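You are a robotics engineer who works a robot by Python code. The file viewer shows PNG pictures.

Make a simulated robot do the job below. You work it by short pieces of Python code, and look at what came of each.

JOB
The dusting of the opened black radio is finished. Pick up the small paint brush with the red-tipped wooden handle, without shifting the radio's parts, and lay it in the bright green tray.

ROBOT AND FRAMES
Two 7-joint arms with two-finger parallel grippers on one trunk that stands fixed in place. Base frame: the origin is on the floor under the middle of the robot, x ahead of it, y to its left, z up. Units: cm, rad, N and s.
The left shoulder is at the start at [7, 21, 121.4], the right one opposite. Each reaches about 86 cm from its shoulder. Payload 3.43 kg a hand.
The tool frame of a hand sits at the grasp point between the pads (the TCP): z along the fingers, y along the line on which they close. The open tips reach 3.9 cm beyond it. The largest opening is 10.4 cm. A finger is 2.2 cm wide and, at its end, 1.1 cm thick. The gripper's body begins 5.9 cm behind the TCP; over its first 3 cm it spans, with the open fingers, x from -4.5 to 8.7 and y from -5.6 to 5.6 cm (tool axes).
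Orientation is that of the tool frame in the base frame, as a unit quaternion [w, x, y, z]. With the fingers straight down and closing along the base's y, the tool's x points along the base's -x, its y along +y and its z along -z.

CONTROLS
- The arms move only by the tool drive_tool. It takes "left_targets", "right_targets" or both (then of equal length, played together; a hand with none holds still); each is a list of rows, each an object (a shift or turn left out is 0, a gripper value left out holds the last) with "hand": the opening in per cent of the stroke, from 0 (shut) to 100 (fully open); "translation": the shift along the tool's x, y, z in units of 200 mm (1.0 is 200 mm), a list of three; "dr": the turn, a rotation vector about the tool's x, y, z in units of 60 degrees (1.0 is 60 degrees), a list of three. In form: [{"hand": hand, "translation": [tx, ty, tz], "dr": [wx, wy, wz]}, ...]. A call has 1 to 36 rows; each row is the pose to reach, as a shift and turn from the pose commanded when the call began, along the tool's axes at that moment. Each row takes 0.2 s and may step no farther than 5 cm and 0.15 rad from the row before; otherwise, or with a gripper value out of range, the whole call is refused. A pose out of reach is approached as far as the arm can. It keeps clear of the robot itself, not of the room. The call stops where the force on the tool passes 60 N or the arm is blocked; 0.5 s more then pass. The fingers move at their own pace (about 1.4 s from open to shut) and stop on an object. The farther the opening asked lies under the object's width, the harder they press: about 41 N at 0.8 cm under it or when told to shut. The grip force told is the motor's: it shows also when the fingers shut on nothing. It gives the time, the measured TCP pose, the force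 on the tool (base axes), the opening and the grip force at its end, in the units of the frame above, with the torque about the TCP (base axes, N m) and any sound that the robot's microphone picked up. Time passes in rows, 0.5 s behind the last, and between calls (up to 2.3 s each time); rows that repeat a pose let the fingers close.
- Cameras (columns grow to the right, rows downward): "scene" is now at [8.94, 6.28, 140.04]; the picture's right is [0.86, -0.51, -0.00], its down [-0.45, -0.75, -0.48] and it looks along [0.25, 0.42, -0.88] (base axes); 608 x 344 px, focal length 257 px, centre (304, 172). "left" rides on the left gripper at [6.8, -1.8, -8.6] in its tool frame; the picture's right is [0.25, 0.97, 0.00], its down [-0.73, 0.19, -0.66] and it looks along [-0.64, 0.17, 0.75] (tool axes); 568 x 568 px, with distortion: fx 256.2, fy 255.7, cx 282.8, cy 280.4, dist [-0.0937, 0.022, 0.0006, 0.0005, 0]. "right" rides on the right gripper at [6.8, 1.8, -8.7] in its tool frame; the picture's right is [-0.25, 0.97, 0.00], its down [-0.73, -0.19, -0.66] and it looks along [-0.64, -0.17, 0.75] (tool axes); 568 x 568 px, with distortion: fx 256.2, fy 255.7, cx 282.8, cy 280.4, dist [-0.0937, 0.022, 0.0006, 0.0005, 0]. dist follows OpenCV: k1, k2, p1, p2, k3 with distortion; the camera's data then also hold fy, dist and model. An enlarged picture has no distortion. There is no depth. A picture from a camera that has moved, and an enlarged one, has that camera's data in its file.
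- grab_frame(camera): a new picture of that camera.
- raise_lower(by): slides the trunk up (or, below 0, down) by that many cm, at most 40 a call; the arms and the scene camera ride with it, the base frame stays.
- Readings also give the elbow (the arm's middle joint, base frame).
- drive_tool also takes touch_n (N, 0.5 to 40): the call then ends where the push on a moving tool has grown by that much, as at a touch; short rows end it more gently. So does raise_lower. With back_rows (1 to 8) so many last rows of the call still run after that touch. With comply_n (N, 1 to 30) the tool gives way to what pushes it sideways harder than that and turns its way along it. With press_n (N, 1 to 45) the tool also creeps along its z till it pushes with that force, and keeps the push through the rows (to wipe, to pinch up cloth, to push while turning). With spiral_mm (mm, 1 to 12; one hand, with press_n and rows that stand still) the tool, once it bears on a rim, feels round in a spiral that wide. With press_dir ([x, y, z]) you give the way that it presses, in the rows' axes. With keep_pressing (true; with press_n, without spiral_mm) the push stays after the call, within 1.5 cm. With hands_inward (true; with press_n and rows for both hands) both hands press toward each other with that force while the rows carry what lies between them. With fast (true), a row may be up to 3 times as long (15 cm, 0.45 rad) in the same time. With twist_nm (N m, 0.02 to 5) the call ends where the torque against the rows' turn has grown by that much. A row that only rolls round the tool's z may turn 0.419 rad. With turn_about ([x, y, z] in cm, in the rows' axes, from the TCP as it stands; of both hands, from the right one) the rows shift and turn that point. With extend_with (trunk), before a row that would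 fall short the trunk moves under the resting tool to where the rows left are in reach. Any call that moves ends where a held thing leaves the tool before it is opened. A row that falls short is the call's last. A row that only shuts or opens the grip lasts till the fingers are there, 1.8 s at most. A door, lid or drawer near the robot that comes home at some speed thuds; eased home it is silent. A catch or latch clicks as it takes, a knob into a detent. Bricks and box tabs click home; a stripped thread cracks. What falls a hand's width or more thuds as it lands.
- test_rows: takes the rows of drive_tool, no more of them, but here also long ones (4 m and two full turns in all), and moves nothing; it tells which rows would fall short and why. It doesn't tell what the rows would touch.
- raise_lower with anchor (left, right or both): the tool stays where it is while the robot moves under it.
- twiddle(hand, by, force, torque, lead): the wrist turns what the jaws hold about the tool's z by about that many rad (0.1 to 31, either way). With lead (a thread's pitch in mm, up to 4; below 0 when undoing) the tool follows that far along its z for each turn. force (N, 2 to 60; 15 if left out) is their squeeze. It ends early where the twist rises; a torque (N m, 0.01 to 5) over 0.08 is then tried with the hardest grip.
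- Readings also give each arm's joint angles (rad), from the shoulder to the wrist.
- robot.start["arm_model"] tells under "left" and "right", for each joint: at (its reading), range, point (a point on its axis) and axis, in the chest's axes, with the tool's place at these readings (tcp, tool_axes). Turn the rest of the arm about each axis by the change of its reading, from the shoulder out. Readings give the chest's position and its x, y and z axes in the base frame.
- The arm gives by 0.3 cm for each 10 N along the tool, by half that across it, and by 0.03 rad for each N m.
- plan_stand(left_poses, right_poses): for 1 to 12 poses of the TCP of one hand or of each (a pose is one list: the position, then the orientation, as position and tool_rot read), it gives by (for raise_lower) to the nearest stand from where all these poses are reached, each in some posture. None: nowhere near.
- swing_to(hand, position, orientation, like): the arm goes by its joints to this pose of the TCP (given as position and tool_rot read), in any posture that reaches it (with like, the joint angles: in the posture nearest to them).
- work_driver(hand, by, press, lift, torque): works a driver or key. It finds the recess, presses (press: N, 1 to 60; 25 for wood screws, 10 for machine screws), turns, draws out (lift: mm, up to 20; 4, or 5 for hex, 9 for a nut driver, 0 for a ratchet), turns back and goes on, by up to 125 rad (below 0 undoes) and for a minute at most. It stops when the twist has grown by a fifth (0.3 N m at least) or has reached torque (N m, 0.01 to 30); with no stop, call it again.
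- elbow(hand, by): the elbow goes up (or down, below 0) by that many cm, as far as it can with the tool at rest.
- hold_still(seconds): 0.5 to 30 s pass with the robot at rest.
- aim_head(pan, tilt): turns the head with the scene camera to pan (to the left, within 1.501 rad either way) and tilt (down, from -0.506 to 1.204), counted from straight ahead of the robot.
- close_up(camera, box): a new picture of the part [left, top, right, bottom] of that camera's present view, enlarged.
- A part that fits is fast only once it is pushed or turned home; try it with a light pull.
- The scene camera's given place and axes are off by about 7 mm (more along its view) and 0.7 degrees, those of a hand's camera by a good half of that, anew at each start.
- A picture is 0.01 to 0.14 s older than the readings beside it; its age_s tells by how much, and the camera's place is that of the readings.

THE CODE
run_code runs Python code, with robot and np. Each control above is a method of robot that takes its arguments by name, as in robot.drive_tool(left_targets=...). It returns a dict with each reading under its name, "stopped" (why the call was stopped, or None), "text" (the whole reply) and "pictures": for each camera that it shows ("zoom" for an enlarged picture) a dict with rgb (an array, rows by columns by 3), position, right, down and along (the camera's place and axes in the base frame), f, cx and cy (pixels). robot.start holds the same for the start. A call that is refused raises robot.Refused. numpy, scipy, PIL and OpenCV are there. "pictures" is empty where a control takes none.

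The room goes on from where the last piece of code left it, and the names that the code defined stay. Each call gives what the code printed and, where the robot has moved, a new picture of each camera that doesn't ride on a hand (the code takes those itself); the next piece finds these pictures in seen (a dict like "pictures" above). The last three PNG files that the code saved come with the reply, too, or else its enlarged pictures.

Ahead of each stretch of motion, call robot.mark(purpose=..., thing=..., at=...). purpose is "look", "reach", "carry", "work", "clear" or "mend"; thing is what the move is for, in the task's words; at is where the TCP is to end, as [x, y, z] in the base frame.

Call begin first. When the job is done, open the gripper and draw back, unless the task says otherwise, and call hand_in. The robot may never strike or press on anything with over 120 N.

Request:
begin()

```text
The code runs in /workdir/runs/start0.
clock: 0.0
left_position: [29.99, 41.36, 104.0]
left_tool_rot: [0.0, 0.001, 1.0, -0.001]
left_ft_force: [0.4, -0.4, -0.1]
left_ft_torque: [0.0, -0.01, -0.01]
left_opening: 10.38
left_grasp_force: 0.2
left_joint angles: [-0.037, 2.178, -0.089, 2.382, -1.03, 0.316, 2.456]
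left_elbow: [10.64, 50.16, 141.24]
right_position: [30.46, 4.91, 104.23]
right_tool_rot: [0.0, 0.0, 1.0, 0.0]
right_ft_force: [0.1, -0.4, 0.9]
right_ft_torque: [0.0, 0.03, 0.01]
right_opening: 10.38
right_grasp_force: 0.0
right_joint angles: [2.082, -0.051, -1.646, 2.211, -1.173, 0.342, -2.402]
right_elbow: [37.9, -16.32, 138.48]
trunk travel left (down, up): [-70.9, 23.1]
chest position: [0.39, 0.18, 121.35]
chest axes: [[1.0, 0.0004, -0.0027], [-0.0004, 1.0, -0.0021], [0.0027, 0.0021, 1.0]]
head pan, tilt: [1.033, 1.063]
at 0 s; pictures: scene
```

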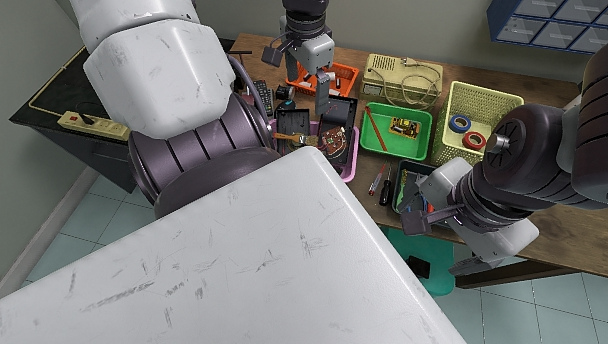

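```python
from PIL import Image
import json
print(robot.start.keys())
def save(p,name,scale=1):
    im=Image.fromarray(np.asarray(p['rgb']).astype(np.uint8))
    if scale!=1: im=im.resize((int(im.width*scale),int(im.height*scale)),Image.LANCZOS)
    im.save(name)
def info(p): return {k:v for k,v in p.items() if k!='rgb'}
S0=robot.start['pictures']['scene']; print(info(S0))
z=robot.close_up(camera='scene',box=[250,70,450,200]); Z0=z['pictures']['zoom']; print(info(Z0), Z0['rgb'].shape); save(Z0,'z0.png')
l=robot.grab_frame(camera='left'); L0=l['pictures']['left']; print(info(L0)); save(L0,'l0.png',1.7)
r=robot.grab_frame(camera='right'); R0=r['pictures']['right']; print(info(R0)); save(R0,'r0.png',1.7)
print(robot.start['arm_model'])
```

```text
dict_keys(['stopped', 'text', 'clock', 'left_position', 'left_tool_rot', 'left_ft_force', 'left_ft_torque', 'left_opening', 'left_grasp_force', 'left_joint angles', 'left_elbow', 'right_position', 'right_tool_rot', 'right_ft_force', 'right_ft_torque', 'right_opening', 'right_grasp_force', 'right_joint angles', 'right_elbow', 'trunk travel left (down, up)', 'chest position', 'chest axes', 'head pan, tilt', 'pictures', 'arm_model'])
{'position': array([  8.94,   6.28, 140.04]), 'right': array([ 0.8594, -0.5113, -0.0012]), 'down': array([-0.448 , -0.7519, -0.4837]), 'along': array([ 0.2464,  0.4163, -0.8752]), 'f': 257.0, 'cx': 304.0, 'cy': 172.0, 'age_s': 0.046}
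{'position': array([  8.94,   6.28, 140.04]), 'right': array([ 0.8594, -0.5113, -0.0012]), 'down': array([-0.448 , -0.7519, -0.4837]), 'along': array([ 0.2464,  0.4163, -0.8752]), 'f': 680.1, 'cx': 182.3, 'cy': 269.9, 'age_s': 0.046} (344, 608, 3)
{'position': array([ 23.11,  39.47, 112.68]), 'right': array([-0.2528,  0.9675, -0.0014]), 'down': array([0.7291, 0.1914, 0.6572]), 'along': array([ 0.6361,  0.1651, -0.7538]), 'f': 256.2, 'cx': 282.8, 'cy': 280.4, 'fy': 255.7, 'dist': array([-0.0937,  0.022 ,  0.0006,  0.0005,  0.    ]), 'model': 'radial', 'age_s': 0.053}
{'position': array([ 23.73,   6.73, 113.01]), 'right': array([ 2.517e-01,  9.678e-01, -6.000e-04]), 'down': array([ 0.7296, -0.1893,  0.6572]), 'along': array([ 0.6359, -0.1659, -0.7537]), 'f': 256.2, 'cx': 282.8, 'cy': 280.4, 'fy': 255.7, 'dist': array([-0.0937,  0.022 ,  0.0006,  0.0005,  0.    ]), 'model': 'radial', 'age_s': 0.04}
{'left': {'at': [-0.03683, 2.17747, -0.08988, 2.38237, -1.02974, 0.31538, 2.45498], 'range': [[-1.15192, 2.96706], [-0.40143, 2.56563], [-2.56563, 2.56563], [0.03491, 2.51327], [-1.46608, 1.46608], [-2.00713, 2.00713], [-3.00197, 3.00197]], 'point': [[6.67, 13.62, 0.07], [6.67, 20.69, 0.09], [6.88, 29.43, 6.18], [10.37, 49.98, 20.06], [27.53, 39.32, 10.11], [29.38, 40.83, 2.92], [29.4, 40.85, -2.58]], 'axis': [[0.0, -1.0, -0.0021], [0.9994, 0.0001, -0.0342], [-0.0195, -0.8203, -0.5716], [-0.1176, 0.5696, -0.8135], [-0.7336, -0.602, -0.3154], [-0.6343, 0.7731, -0.0002], [-0.0043, -0.0033, 1.0]], 'slides': [False, False, False, False, False, False, False], 'tcp': [29.47, 40.9, -17.03], 'tool_axes': [[-1.0, -0.0004, -0.0043], [-0.0004, 1.0, 0.0033], [0.0043, 0.0033, -1.0]]}, 'right': {'at': [2.08288, -0.05061, -1.64637, 2.21081, -1.17234, 0.34226, -2.40192], 'range': [[-1.15192, 2.96706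], [-0.40143, 2.56563], [-2.56563, 2.56563], [0.03491, 2.51327], [-1.46608, 1.46608], [-2.00713, 2.00713], [-3.00197, 3.00197]], 'point': [[6.68, -14.14, 0.01], [6.68, -21.21, 0.0], [15.94, -20.68, 5.24], [37.53, -16.43, 17.2], [27.92, 2.66, 10.09], [29.83, 4.4, 2.97], [29.86, 4.43, -2.53]], 'axis': [[0.0, -1.0, -0.0021], [0.4924, 0.0019, -0.8704], [0.8693, 0.0495, 0.4919], [-0.4943, 0.0736, 0.8662], [0.6932, 0.6346, 0.3417], [-0.6752, 0.7377, -0.0001], [0.0048, 0.0043, -1.0]], 'slides': [False, False, False, False, False, False, False], 'tcp': [29.93, 4.49, -16.97], 'tool_axes': [[-1.0, -0.0015, -0.0048], [-0.0015, 1.0, 0.0043], [0.0048, 0.0043, -1.0]]}}
at 0 s; pictures: z0.png, l0.png, r0.png
```

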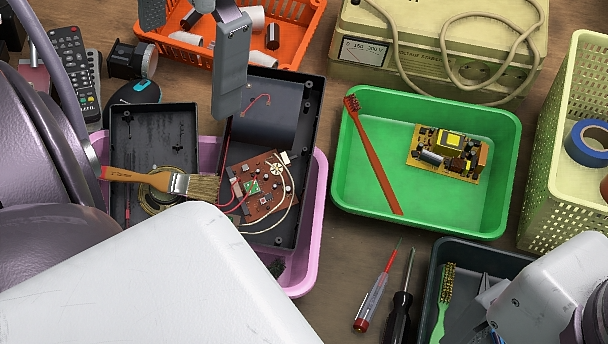

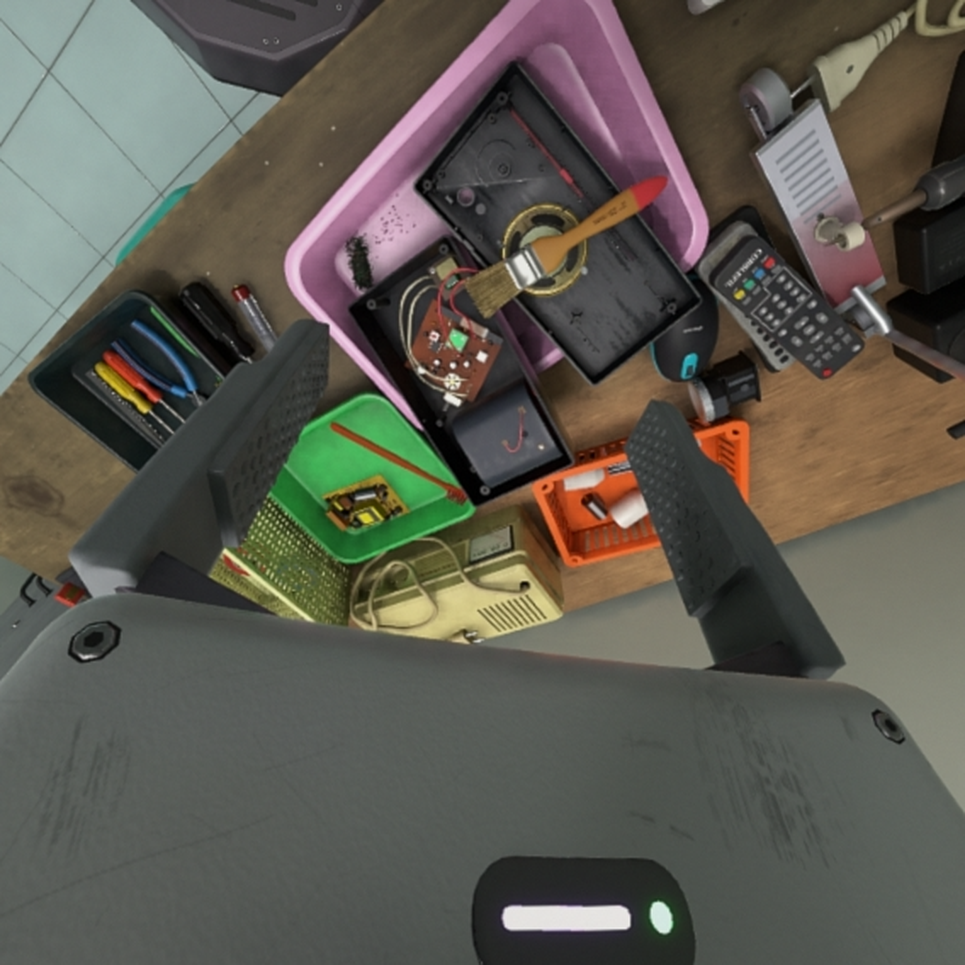

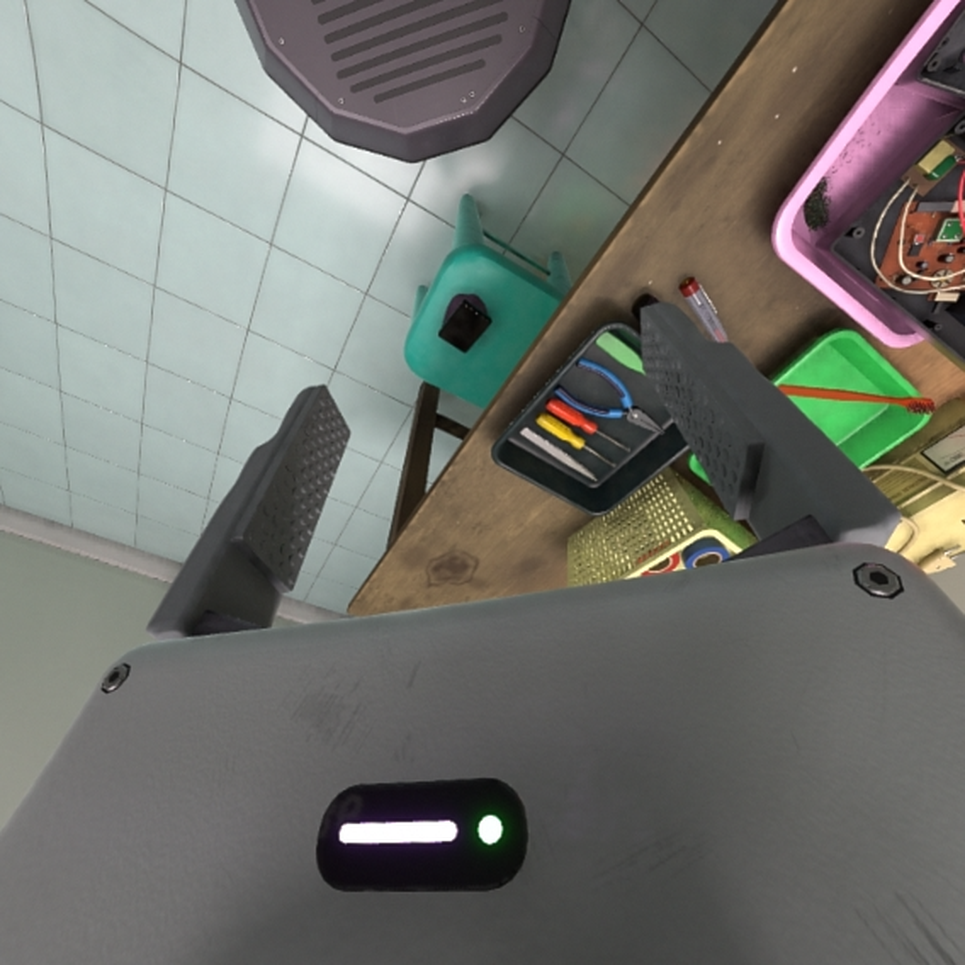

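```python
z=robot.close_up(camera='scene',box=[262,105,342,165]); Z1=z['pictures']['zoom']; print(info(Z1), Z1['rgb'].shape); save(Z1,'z1.png',2)
z=robot.close_up(camera='left',box=[260,75,410,225]); ZL1=z['pictures']['zoom']; print(info(ZL1), ZL1['rgb'].shape); save(ZL1,'zl1.png',2)
z=robot.close_up(camera='left',box=[140,0,460,350]); ZL2=z['pictures']['zoom']; print(info(ZL2), ZL2['rgb'].shape); save(ZL2,'zl2.png',2)
```

```text
{'position': array([  8.94,   6.28, 140.04]), 'right': array([ 0.8594, -0.5113, -0.0012]), 'down': array([-0.448 , -0.7519, -0.4837]), 'along': array([ 0.2464,  0.4163, -0.8752]), 'f': 1473.5, 'cx': 315.5, 'cy': 384.1, 'age_s': 0.046} (344, 608, 3)
{'position': array([ 23.11,  39.47, 112.68]), 'right': array([-0.2528,  0.9675, -0.0014]), 'down': array([0.7291, 0.1914, 0.6572]), 'along': array([ 0.6361,  0.1651, -0.7538]), 'f': 873.5, 'cx': 91.3, 'cy': 758.2, 'age_s': 0.053} (568, 568, 3)
{'position': array([ 23.11,  39.47, 112.68]), 'right': array([-0.2528,  0.9675, -0.0014]), 'down': array([0.7291, 0.1914, 0.6572]), 'along': array([ 0.6361,  0.1651, -0.7538]), 'f': 377.3, 'cx': 256.1, 'cy': 460.3, 'age_s': 0.053} (568, 568, 3)
at 0 s; pictures: z1.png, zl1.png, zl2.png
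```

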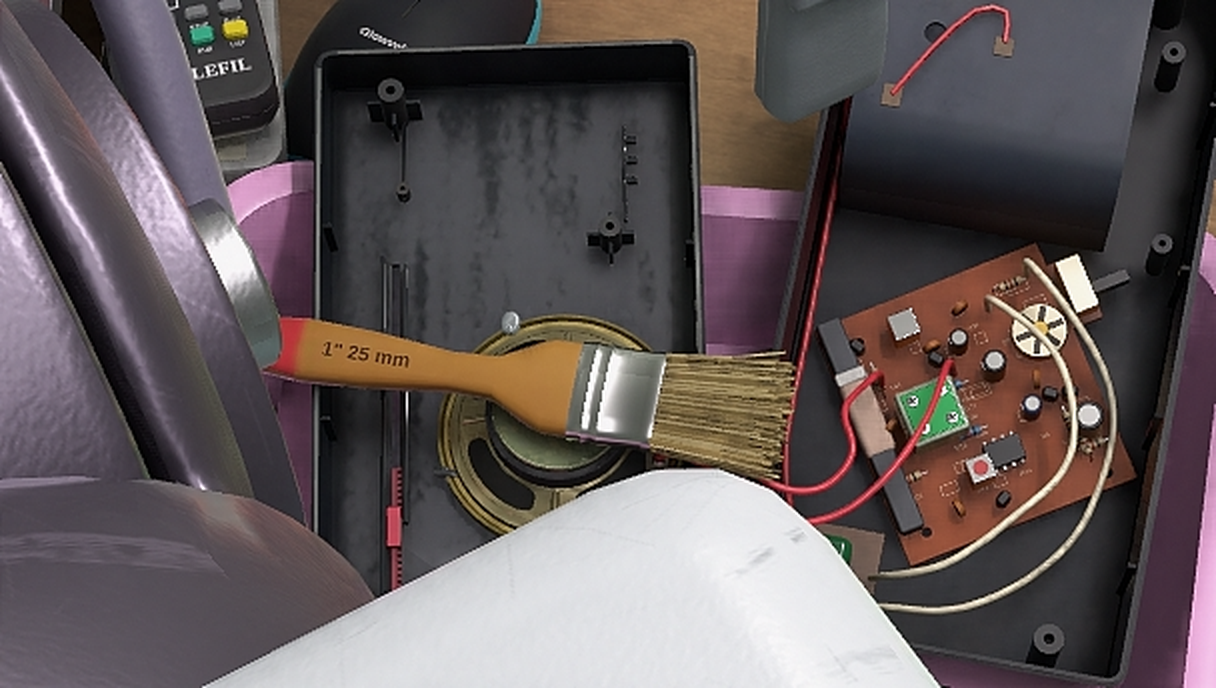

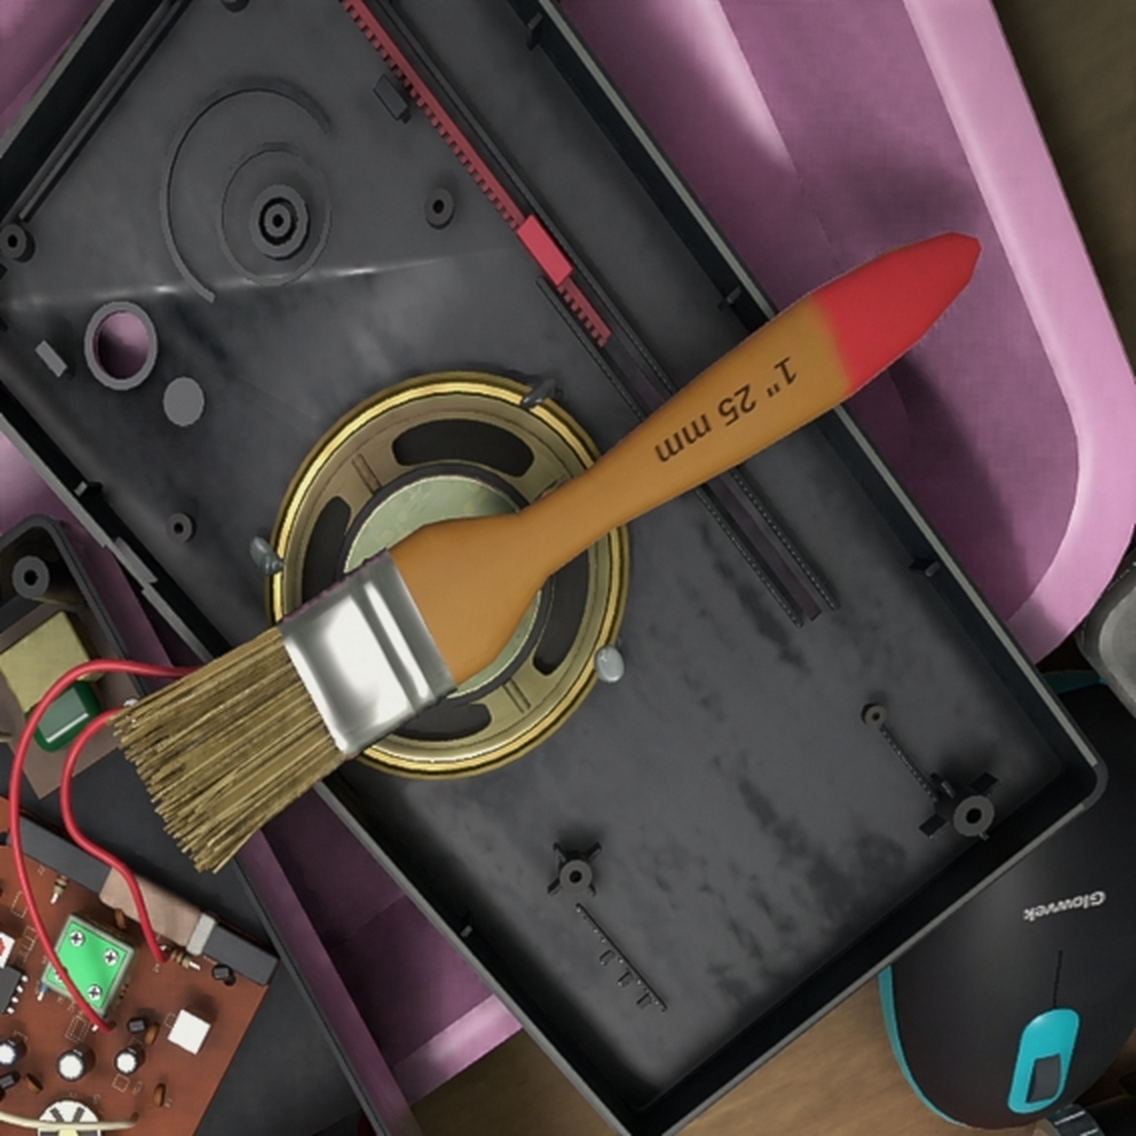

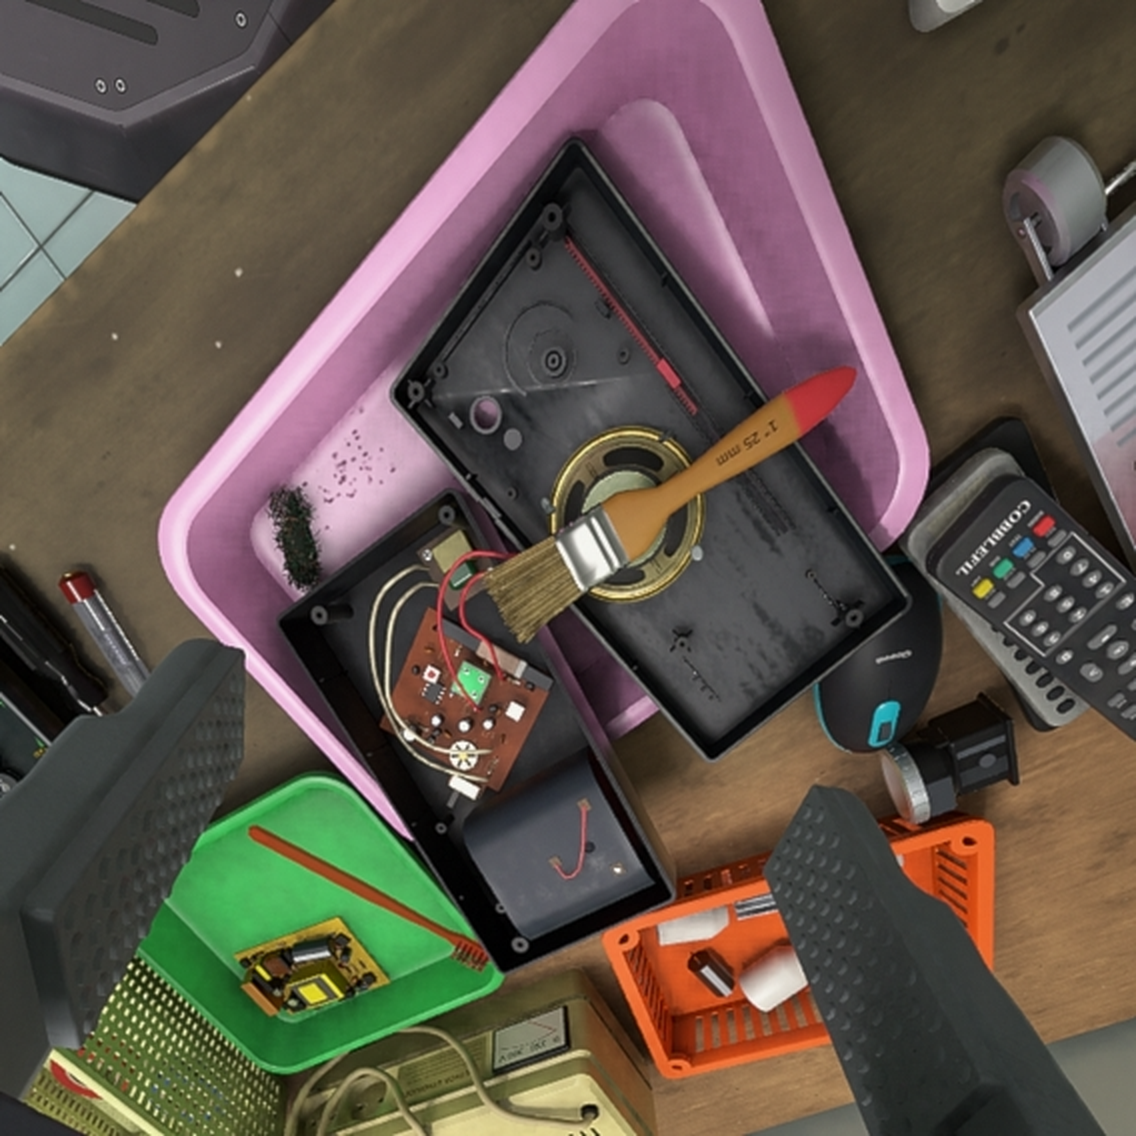

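```python
import cv2
def ray(p,uv,s=1):
    u=(uv[0]+.5)/s-.5; v=(uv[1]+.5)/s-.5
    if 'dist' in p:
        K=np.array([[p['f'],0,p['cx']],[0,p['fy'],p['cy']],[0,0,1]])
        x,y=cv2.undistortPoints(np.array([[[u,v]]],float),K,np.array(p['dist']))[0,0]
    else: x=(u-p['cx'])/p['f']; y=(v-p['cy'])/p['f']
    d=np.array(p['along'])+x*np.array(p['right'])+y*np.array(p['down'])
    return np.array(p['position'],float),d/np.linalg.norm(d)
def tri(*rs):
    A=np.zeros((3,3));b=np.zeros(3)
    for o,d in rs:
        M=np.eye(3)-np.outer(d,d);A+=M;b+=M@o
    X=np.linalg.solve(A,b)
    return X,[round(float(np.linalg.norm(np.cross(X-o,d))),2) for o,d in rs]
def atz(r,z): o,d=r; return o+d*(z-o[2])/d[2]
def proj(p,X,s=1):
    d=np.array(X)-p['position']; x=d@p['right']/(d@p['along']); y=d@p['down']/(d@p['along'])
    return ((p['cx']+p['f']*x+.5)*s-.5,(p['cy']+p['f']*y+.5)*s-.5)
np.set_printoptions(precision=2,suppress=True)
C={'postA':((390,90),(973,816)),'postS':((403,190),(875,715)),'postB':((610,226),(575,877)),'glue':((510,322),(609,663)),
'fer_h_far':((582,344),(456,686)),'fer_h_near':((566,433),(389,550)),'fer_b_far':((666,353),(346,757)),'fer_b_near':((651,444),(279,627)),
'red_far':((307,319),(848,396)),'red_near':((298,377),(812,295)),'mm':((409,362),(659,453)),'one':((326,349),(788,370)),
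'bri_far':((795,355),(210,872)),'bri_near':((783,478),(112,722)),'cornA':((320,52),(1103,775)),'cornB':((692,43),(635,1140)),
'slider':((394,526),(545,250)),'scr1':((912,401),(110,957)),'scr2':((953,417),(94,993))}
P={}
for k,(a,b) in C.items():
    X,e=tri(ray(Z1,a,2),ray(ZL1,b,2)); P[k]=X; print(k,X,e)
z=robot.close_up(camera='scene',box=[350,95,445,165]); Z2=z['pictures']['zoom']; save(Z2,'z2.png',2)
z=robot.close_up(camera='left',box=[150,210,290,350]); ZL3=z['pictures']['zoom']; save(ZL3,'zl3.png',2)
z=robot.close_up(camera='right',box=[400,150,568,318]); ZR3=z['pictures']['zoom']; save(ZR3,'zr3.png',2)
```

```text
postA [30.87 56.56 79.36] [0.28, 0.28]
postS [30.03 54.55 77.81] [0.3, 0.3]
postB [34.15 50.28 78.13] [0.19, 0.19]
glue [30.53 49.52 77.26] [0.25, 0.25]
fer_h_far [31.08 46.45 79.41] [0.18, 0.18]
fer_h_near [29.48 44.64 78.84] [0.24, 0.24]
fer_b_far [32.65 44.89 79.72] [0.18, 0.18]
fer_b_near [31.11 43.15 78.97] [0.23, 0.23]
red_far [25.4  50.99 79.27] [0.28, 0.28]
red_near [24.4  49.87 78.78] [0.37, 0.37]
mm [26.94 48.35 79.35] [0.3, 0.3]
one [25.34 49.85 79.32] [0.3, 0.3]
bri_far [35.3  43.05 79.87] [0.22, 0.22]
bri_near [33.49 40.67 78.74] [0.23, 0.23]
cornA [29.37 57.61 80.75] [0.34, 0.34]
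cornB [38.39 53.1  80.08] [0.22, 0.22]
slider [25.   46.03 76.33] [0.3, 0.3]
scr1 [38.38 41.78 77.31] [0.11, 0.11]
scr2 [39.91 41.74 75.63] [0.03, 0.03]
at 0 s; pictures: z2.png, zl3.png, zr3.png
```

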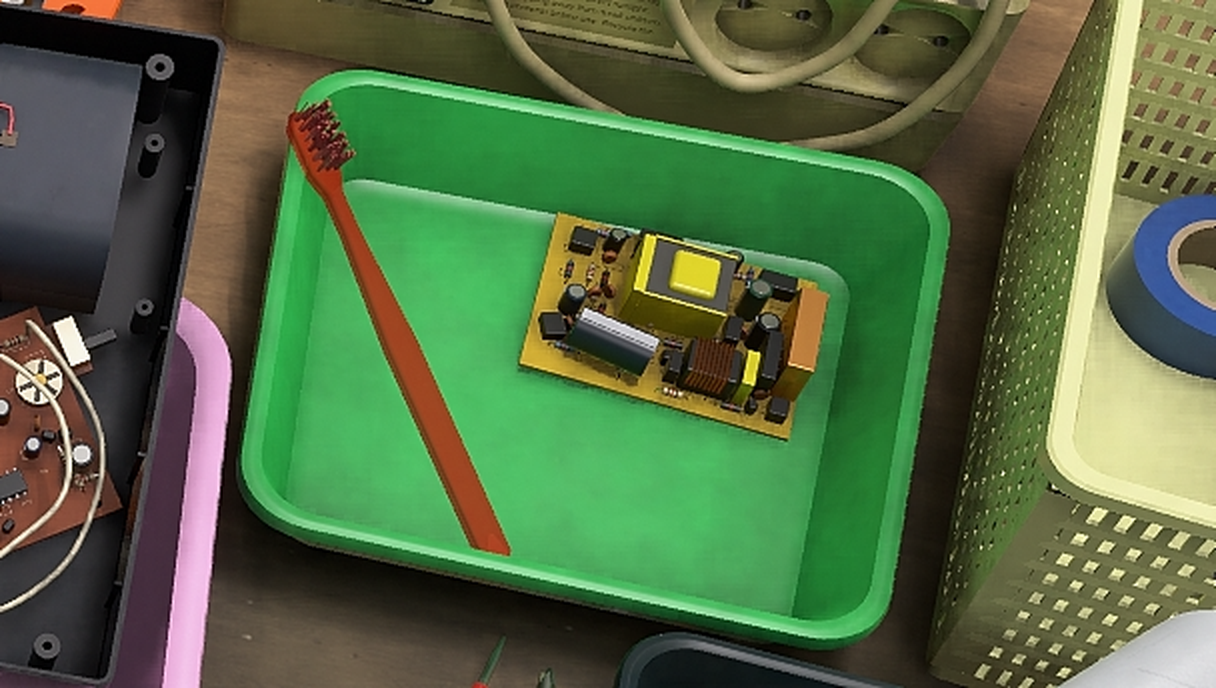

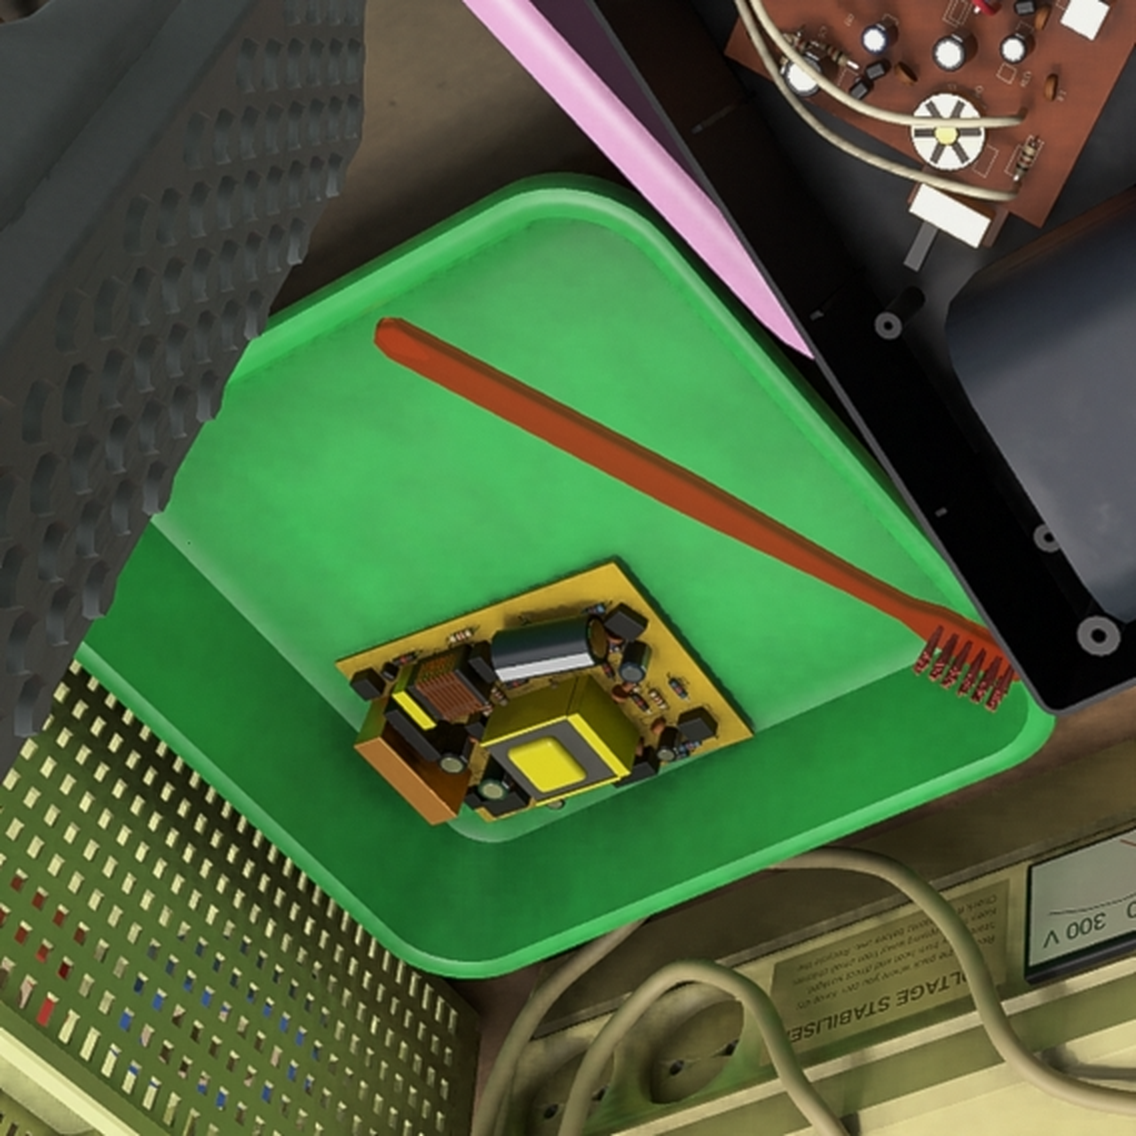

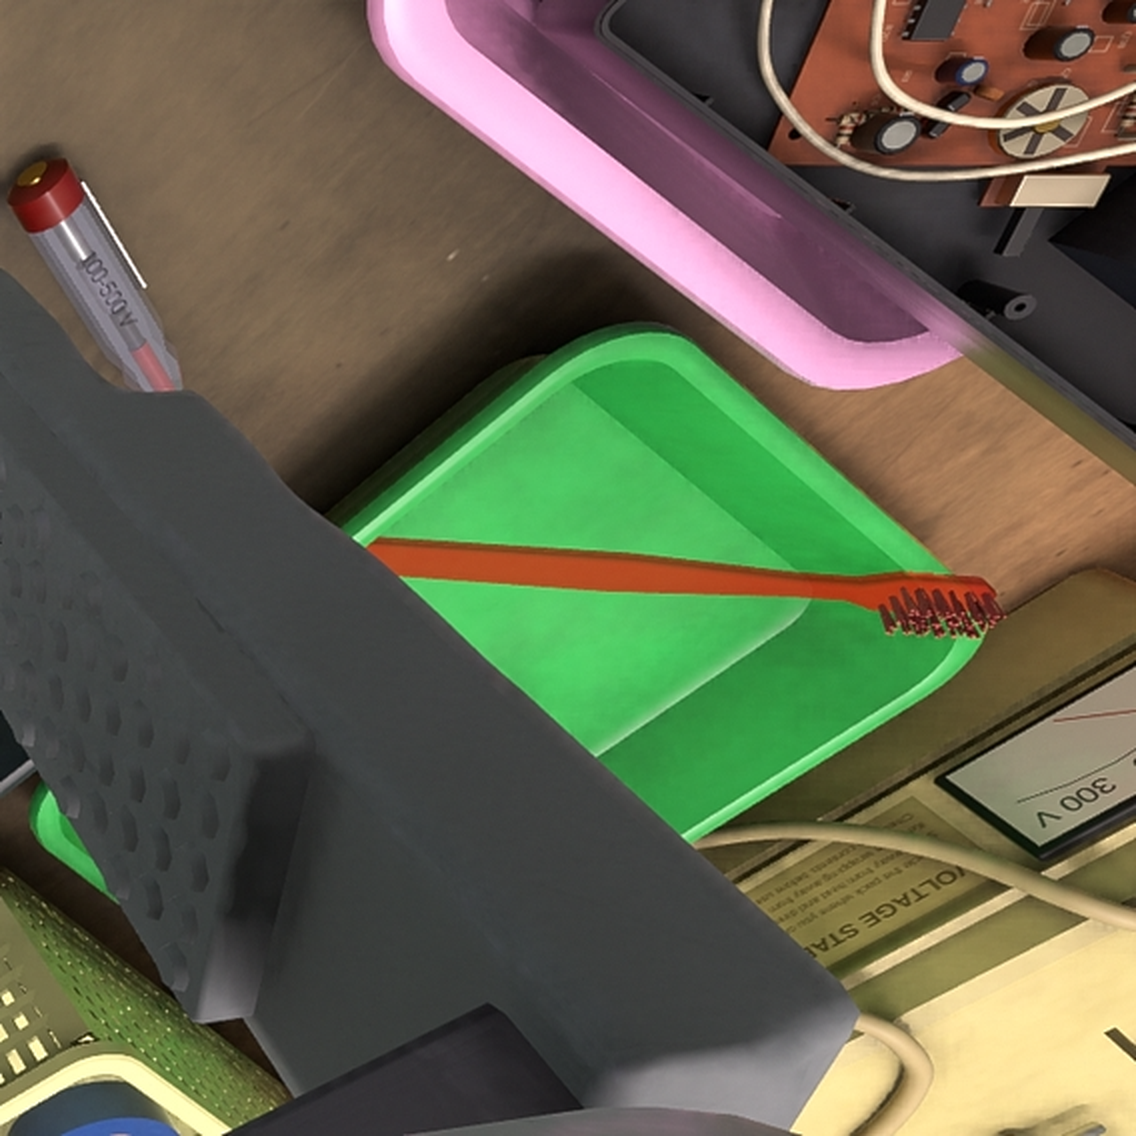

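```python
C2={'pcb1':{'s':(520,365),'l':(613,561)},'pcb2':{'s':(557,213),'l':(752,737)},'pcb3':{'s':(787,437),'l':(336,662)},'yel':{'s':(694,270),'l':(548,765)},
'p1':{'s':(160,67),'l':(1098,636)},'p2':{'s':(154,143),'l':(1047,537)},'p3':{'s':(144,307),'l':(888,325),'r':(1020,306)},
'wheel':{'s':(39,381),'l':(947,132),'r':(1044,122)},'cap':{'s':(82,455),'l':(803,76),'r':(898,134)},'caps':{'s':(33,445),'l':(876,38),'r':(970,71)},
'speck':{'s':(246,637),'r':(452,256)},'meter':{'l':(1031,868),'r':(947,780)},'V':{'l':(1050,938),'r':(1048,818)},'orange1':{'s':(790,365),'l':(356,747)},'orange2':{'s':(829,292),'l':(434,825)}}
cams={'s':Z2,'l':ZL3,'r':ZR3}
for k,v in C2.items():
    X,e=tri(*[ray(cams[c],uv,2) for c,uv in v.items()]); P[k]=X; print(k,X,e)
    if len(v)==3: print('    lr',tri(*[ray(cams[c],v[c],2) for c in 'lr']),'sl',tri(*[ray(cams[c],v[c],2) for c in 'sl']))
def ortho(p,z,x0,x1,y0,y1,ppc=25,grid=True):
    # picture: right = +x, up = +y
    xs=np.arange(x0,x1,1/ppc); ys=np.arange(y1,y0,-1/ppc)
    X,Y=np.meshgrid(xs,ys); Zz=z(X,Y) if callable(z) else np.full_like(X,z)
    D=np.stack([X,Y,Zz],-1)-p['position']
    a=D@p['along']; x=D@p['right']/a; y=D@p['down']/a
    if 'dist' in p:
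        k1,k2,p1,p2,k3=p['dist']; r2=x*x+y*y; rr=1+k1*r2+k2*r2*r2
        x,y=x*rr+2*p1*x*y+p2*(r2+2*x*x),y*rr+p1*(r2+2*y*y)+2*p2*x*y
    u=p['cx']+p['f']*x; v=p['cy']+p.get('fy',p['f'])*y
    im=cv2.remap(np.asarray(p['rgb']).astype(np.uint8),u.astype(np.float32),v.astype(np.float32),cv2.INTER_CUBIC)
    if grid:
        ov=im.copy()
        for gx in range(int(np.ceil(x0)),int(x1)+1):
            if gx%2==0:
                c=int((gx-x0)*ppc); cv2.line(ov,(c,0),(c,im.shape[0]),(255,255,255),1)
        for gy in range(int(np.ceil(y0)),int(y1)+1):
            if gy%2==0:
                c=int((y1-gy)*ppc); cv2.line(ov,(0,c),(im.shape[1],c),(255,255,255),1)
        im=cv2.addWeighted(ov,.3,im,.7,0)
        for gx in range(int(np.ceil(x0)),int(x1)+1):
            if gx%2==0: cv2.putText(im,str(gx),(int((gx-x0)*ppc)-8,12),0,.4,(0,255,255),1)
        for gy in range(int(np.ceil(y0)),int(y1)+1):
            if gy%2==0: cv2.putText(im,str(gy),(0,int((y1-gy)*ppc)+4),0,.4,(0,255,255),1)
    return im
```

```text
pcb1 [58.35 36.4  74.01] [0.03, 0.03]
pcb2 [63.56 40.74 74.15] [0.1, 0.1]
pcb3 [63.67 29.7  74.16] [0.0, 0.0]
yel [64.26 35.64 75.9 ] [0.01, 0.01]
p1 [49.63 46.76 82.98] [0.07, 0.07]
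p2 [48.8  45.47 81.28] [0.04, 0.04]
p3 [45.95 41.52 79.07] [0.16, 0.11, 0.23]
    lr (array([45.93, 41.48, 79.  ]), [0.16, 0.16]) sl (array([45.84, 41.46, 79.45]), [0.02, 0.02])
wheel [42.5  41.87 77.28] [0.2, 0.05, 0.22]
    lr (array([42.46, 41.83, 77.19]), [0.12, 0.12]) sl (array([42.44, 41.82, 77.62]), [0.07, 0.07])
cap [42.06 38.93 77.2 ] [0.21, 0.07, 0.26]
    lr (array([42.  , 38.9 , 77.09]), [0.15, 0.15]) sl (array([42.02, 38.91, 77.52]), [0.06, 0.06])
caps [41.1  40.15 76.92] [0.23, 0.04, 0.24]
    lr (array([41.04, 40.12, 76.81]), [0.13, 0.13]) sl (array([41.07, 40.11, 77.25]), [0.09, 0.09])
speck [45.45 33.54 71.41] [0.25, 0.25]
meter [63.85 48.76 76.68] [0.21, 0.21]
V [63.3  49.19 79.37] [0.24, 0.24]
orange1 [63.69 30.89 76.76] [0.14, 0.14]
orange2 [67.56 32.8  75.76] [0.05, 0.05]
at 0 s; pictures: none, as the robot has not moved
```

```python
from scipy.optimize import least_squares
from scipy.spatial.transform import Rotation as Rot
obs=[]  # (name, camkey, pic, uv, scale)
for k,(a,b) in C.items():
    if k in('scr2','cornA','cornB','bri_far','bri_near','red_near'): continue
    obs+= [(k,'s',Z1,a,2),(k,'l',ZL1,b,2)]
for k,v in C2.items():
    if k in('orange2',): continue
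    for c,uv in v.items(): obs.append((k,c,cams[c],uv,2))
def corr(p,e):
    B=np.stack([p['right'],p['down'],p['along']],1)
    q=dict(p); q['position']=np.array(p['position'])+B@e[:3]
    B2=B@Rot.from_rotvec(e[3:6]).as_matrix()
    q['right'],q['down'],q['along']=B2.T
    return q
sig={'s':[.4,.4,.6,.007,.007,.007],'l':[.22,.22,.33,.004,.004,.004],'r':[.22,.22,.33,.004,.004,.004]}
def ba(obs):
    names=sorted({o[0] for o in obs})
    X0=np.array([tri(*[ray(o[2],o[3],o[4]) for o in obs if o[0]==n])[0] for n in names])
    def res(x):
        E={c:x[6*i:6*i+6] for i,c in enumerate('slr')}; X=x[18:].reshape(-1,3); r=[]
        for n,c,p,uv,s in obs:
            r+=list((np.array(proj(corr(p,E[c]),X[names.index(n)],s))-uv)/1.5)
        for c in 'slr': r+=list(E[c]/sig[c])
        return np.array(r)
    so=least_squares(res,np.r_[np.zeros(18),X0.ravel()],loss='soft_l1',x_scale='jac')
    E={c:so.x[6*i:6*i+6] for i,c in enumerate('slr')}
    return E,dict(zip(names,so.x[18:].reshape(-1,3))),so
E,PB,so=ba(obs)
for c in E: print(c,E[c][:3],np.degrees(E[c][3:]))
print(np.abs(so.fun).max(), np.std(so.fun))
for k in PB: print(k,PB[k])
a=ortho(corr(Z2,E['s']),74,42,76,20,52,22); b=ortho(corr(ZL3,E['l']),74,42,76,20,52,22)
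Image.fromarray(np.hstack([a,b])).save('o1.png')
a=ortho(corr(Z2,E['s']),79,42,76,20,52,22); b=ortho(corr(ZL3,E['l']),79,42,76,20,52,22)
Image.fromarray(np.hstack([a,b])).save('o2.png')
a=ortho(corr(Z1,E['s']),79.2,18,40,38,60,34); b=ortho(corr(ZL1,E['l']),79.2,18,40,38,60,34)
Image.fromarray(np.hstack([a,b])).save('o3.png')
```

```text
s [-0.19  0.19 -1.2 ] [-0.05 -0.15  0.18]
l [-0.08 -0.14  0.25] [ 0.05 -0.09  0.05]
r [ 0.18  0.14 -0.09] [-0.04  0.19 -0.01]
2.562545043987067 0.5036423376294141
V [62.55 48.81 80.04]
cap [41.74 38.79 77.7 ]
caps [40.78 39.98 77.44]
fer_b_far [32.35 44.72 80.08]
fer_b_near [30.84 43.05 79.16]
fer_h_far [30.81 46.26 79.76]
fer_h_near [29.23 44.54 79.02]
glue [30.23 49.3  77.67]
meter [63.07 48.39 77.41]
mm [26.7  48.26 79.52]
one [25.13 49.8  79.4 ]
orange1 [63.77 30.75 76.52]
p1 [49.18 46.49 83.36]
p2 [48.37 45.23 81.65]
p3 [45.57 41.31 79.61]
pcb1 [58.27 36.27 73.89]
pcb2 [63.44 40.6  74.1 ]
pcb3 [63.8  29.52 73.81]
postA [30.43 55.97 80.25]
postB [33.71 49.88 78.85]
postS [29.68 54.18 78.42]
red_far [25.21 50.92 79.37]
scr1 [38.08 41.64 77.56]
slider [24.79 46.04 76.25]
speck [44.38 32.65 73.36]
wheel [42.15 41.66 77.84]
yel [64.31 35.5  75.66]
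at 0 s; pictures: o1.png, o2.png, o3.png
```

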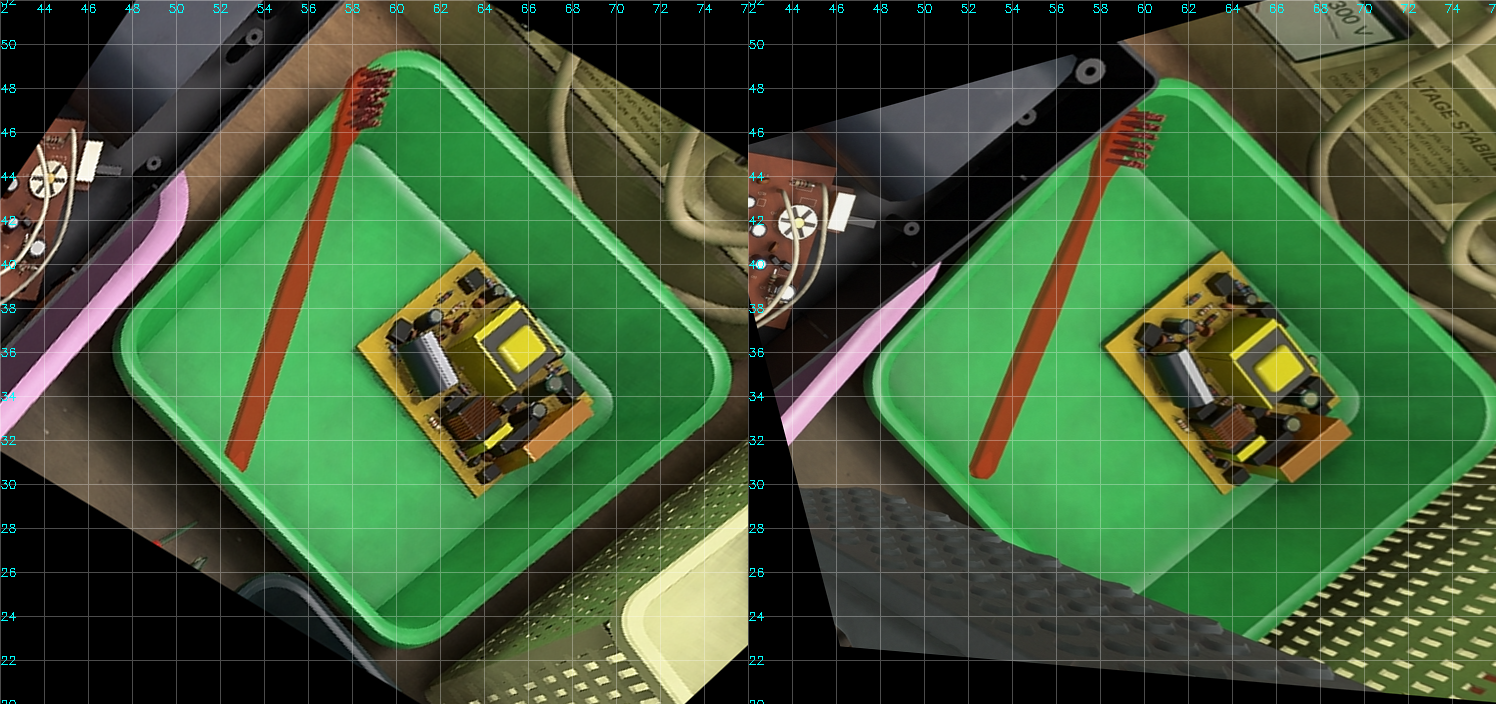

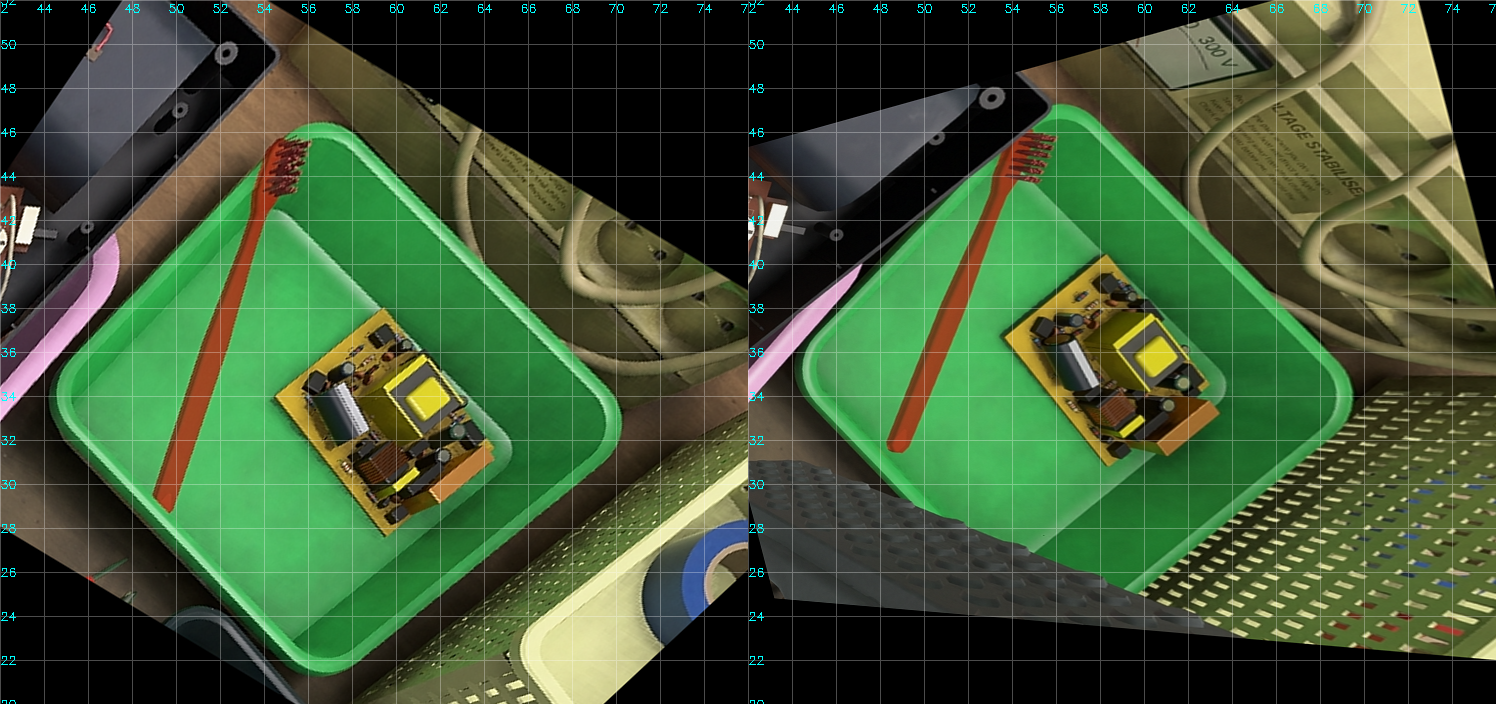

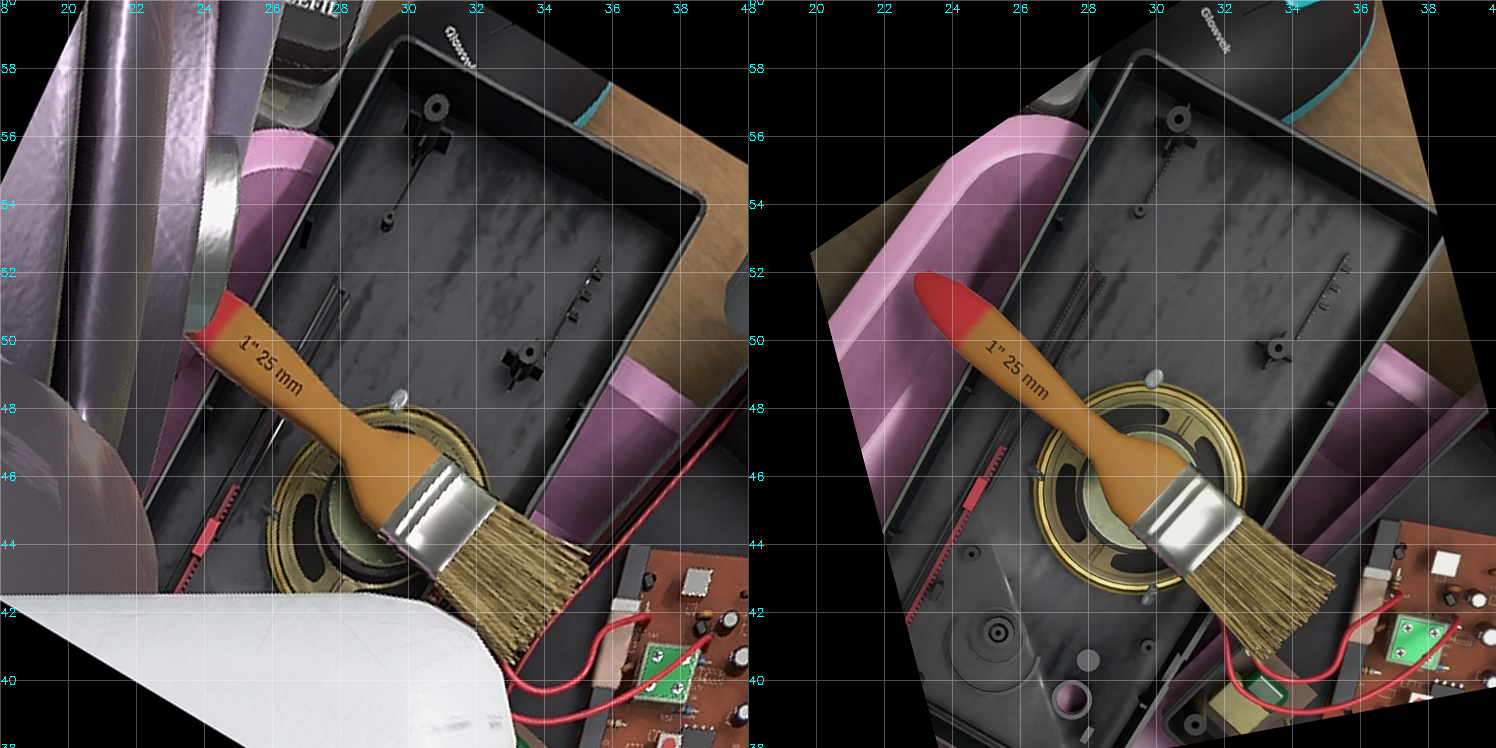

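```python
cZL2=corr(ZL2,E['l']); cZL1=corr(ZL1,E['l']); cZ1=corr(Z1,E['s']); cZ2=corr(Z2,E['s']); cZL3=corr(ZL3,E['l']); cZR3=corr(ZR3,E['r'])
d=[ray(cZL2,uv,2)[1] for uv in [(575,135),(390,395),(711,760),(911,601)]]
u=np.cross(np.cross(d[0],d[1]),np.cross(d[3],d[2])); v=np.cross(np.cross(d[0],d[3]),np.cross(d[1],d[2]))
u/=np.linalg.norm(u); v/=np.linalg.norm(v); n=np.cross(u,v); n/=np.linalg.norm(n)*np.sign(n[2])
np.set_printoptions(precision=3)
print(u,v,u@v,n,np.degrees(np.arccos(n[2])))
cA=tri(ray(cZ1,(320,54),2),ray(cZL1,(1101,775),2)); cB=tri(ray(cZ1,(691,45),2),ray(cZL2,(711,757),2)); print(cA,cB)
def atpl(r,p0,n): o,dd=r; return o+dd*((p0-o)@n)/(dd@n)
for uv in [(575,138),(393,395),(712,757),(908,601)]: print(atpl(ray(cZL2,uv,2),cA[0],n))
for k in ['postA','postB','postS','glue','slider','mm','one','red_far','fer_h_far','fer_h_near','fer_b_far','fer_b_near']: print(k,round((PB[k]-cA[0])@n,2))
for nm,a,b in [('rail1',(385,264),(835,606)),('rail2',(407,264),(800,623)),('rib',(626,128),(664,1008)),('rackend',(397,468),(605,340)),('glue2',(444,473),(540,392))]:
    X,e=tri(ray(cZ1,a,2),ray(cZL1,b,2)); print(nm,X,e,round((X-cA[0])@n,2))
z=robot.close_up(camera='scene',box=[340,40,540,190]); Z3=z['pictures']['zoom']; save(Z3,'z3.png',2)
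z=robot.close_up(camera='right',box=[310,150,568,400]); ZR4=z['pictures']['zoom']; save(ZR4,'zr4.png',2)
z=robot.close_up(camera='left',box=[100,160,440,400]); ZL4=z['pictures']['zoom']; save(ZL4,'zl4.png',2)
```

```text
[ 0.87  -0.493  0.015] [-0.477 -0.849 -0.226] -0.0001736817300242883 [-0.124 -0.189  0.974] 13.065905150846348
(array([29.026, 57.146, 81.35 ]), [0.01, 0.01]) (array([37.775, 52.637, 80.872]), [0.13, 0.13])
[19.675 40.534 76.937]
[28.051 35.825 77.092]
[37.335 52.411 81.492]
[29.038 57.119 81.346]
postA -1.02
postB -1.65
postS -2.37
glue -2.25
slider -2.34
mm 0.18
one -0.03
red_far -0.28
fer_h_far 0.29
fer_h_near 0.09
fer_b_far 0.69
fer_b_near 0.3
rail1 [28.363 52.956 77.412] [0.02, 0.02] -2.96
rail2 [28.712 52.288 77.901] [0.03, 0.03] -2.4
rib [35.879 52.769 78.626] [0.05, 0.05] -2.68
rackend [25.694 47.475 76.477] [0.0, 0.0] -2.51
glue2 [26.68  46.681 76.495] [0.0, 0.0] -2.46
at 0 s; pictures: z3.png, zr4.png, zl4.png
```

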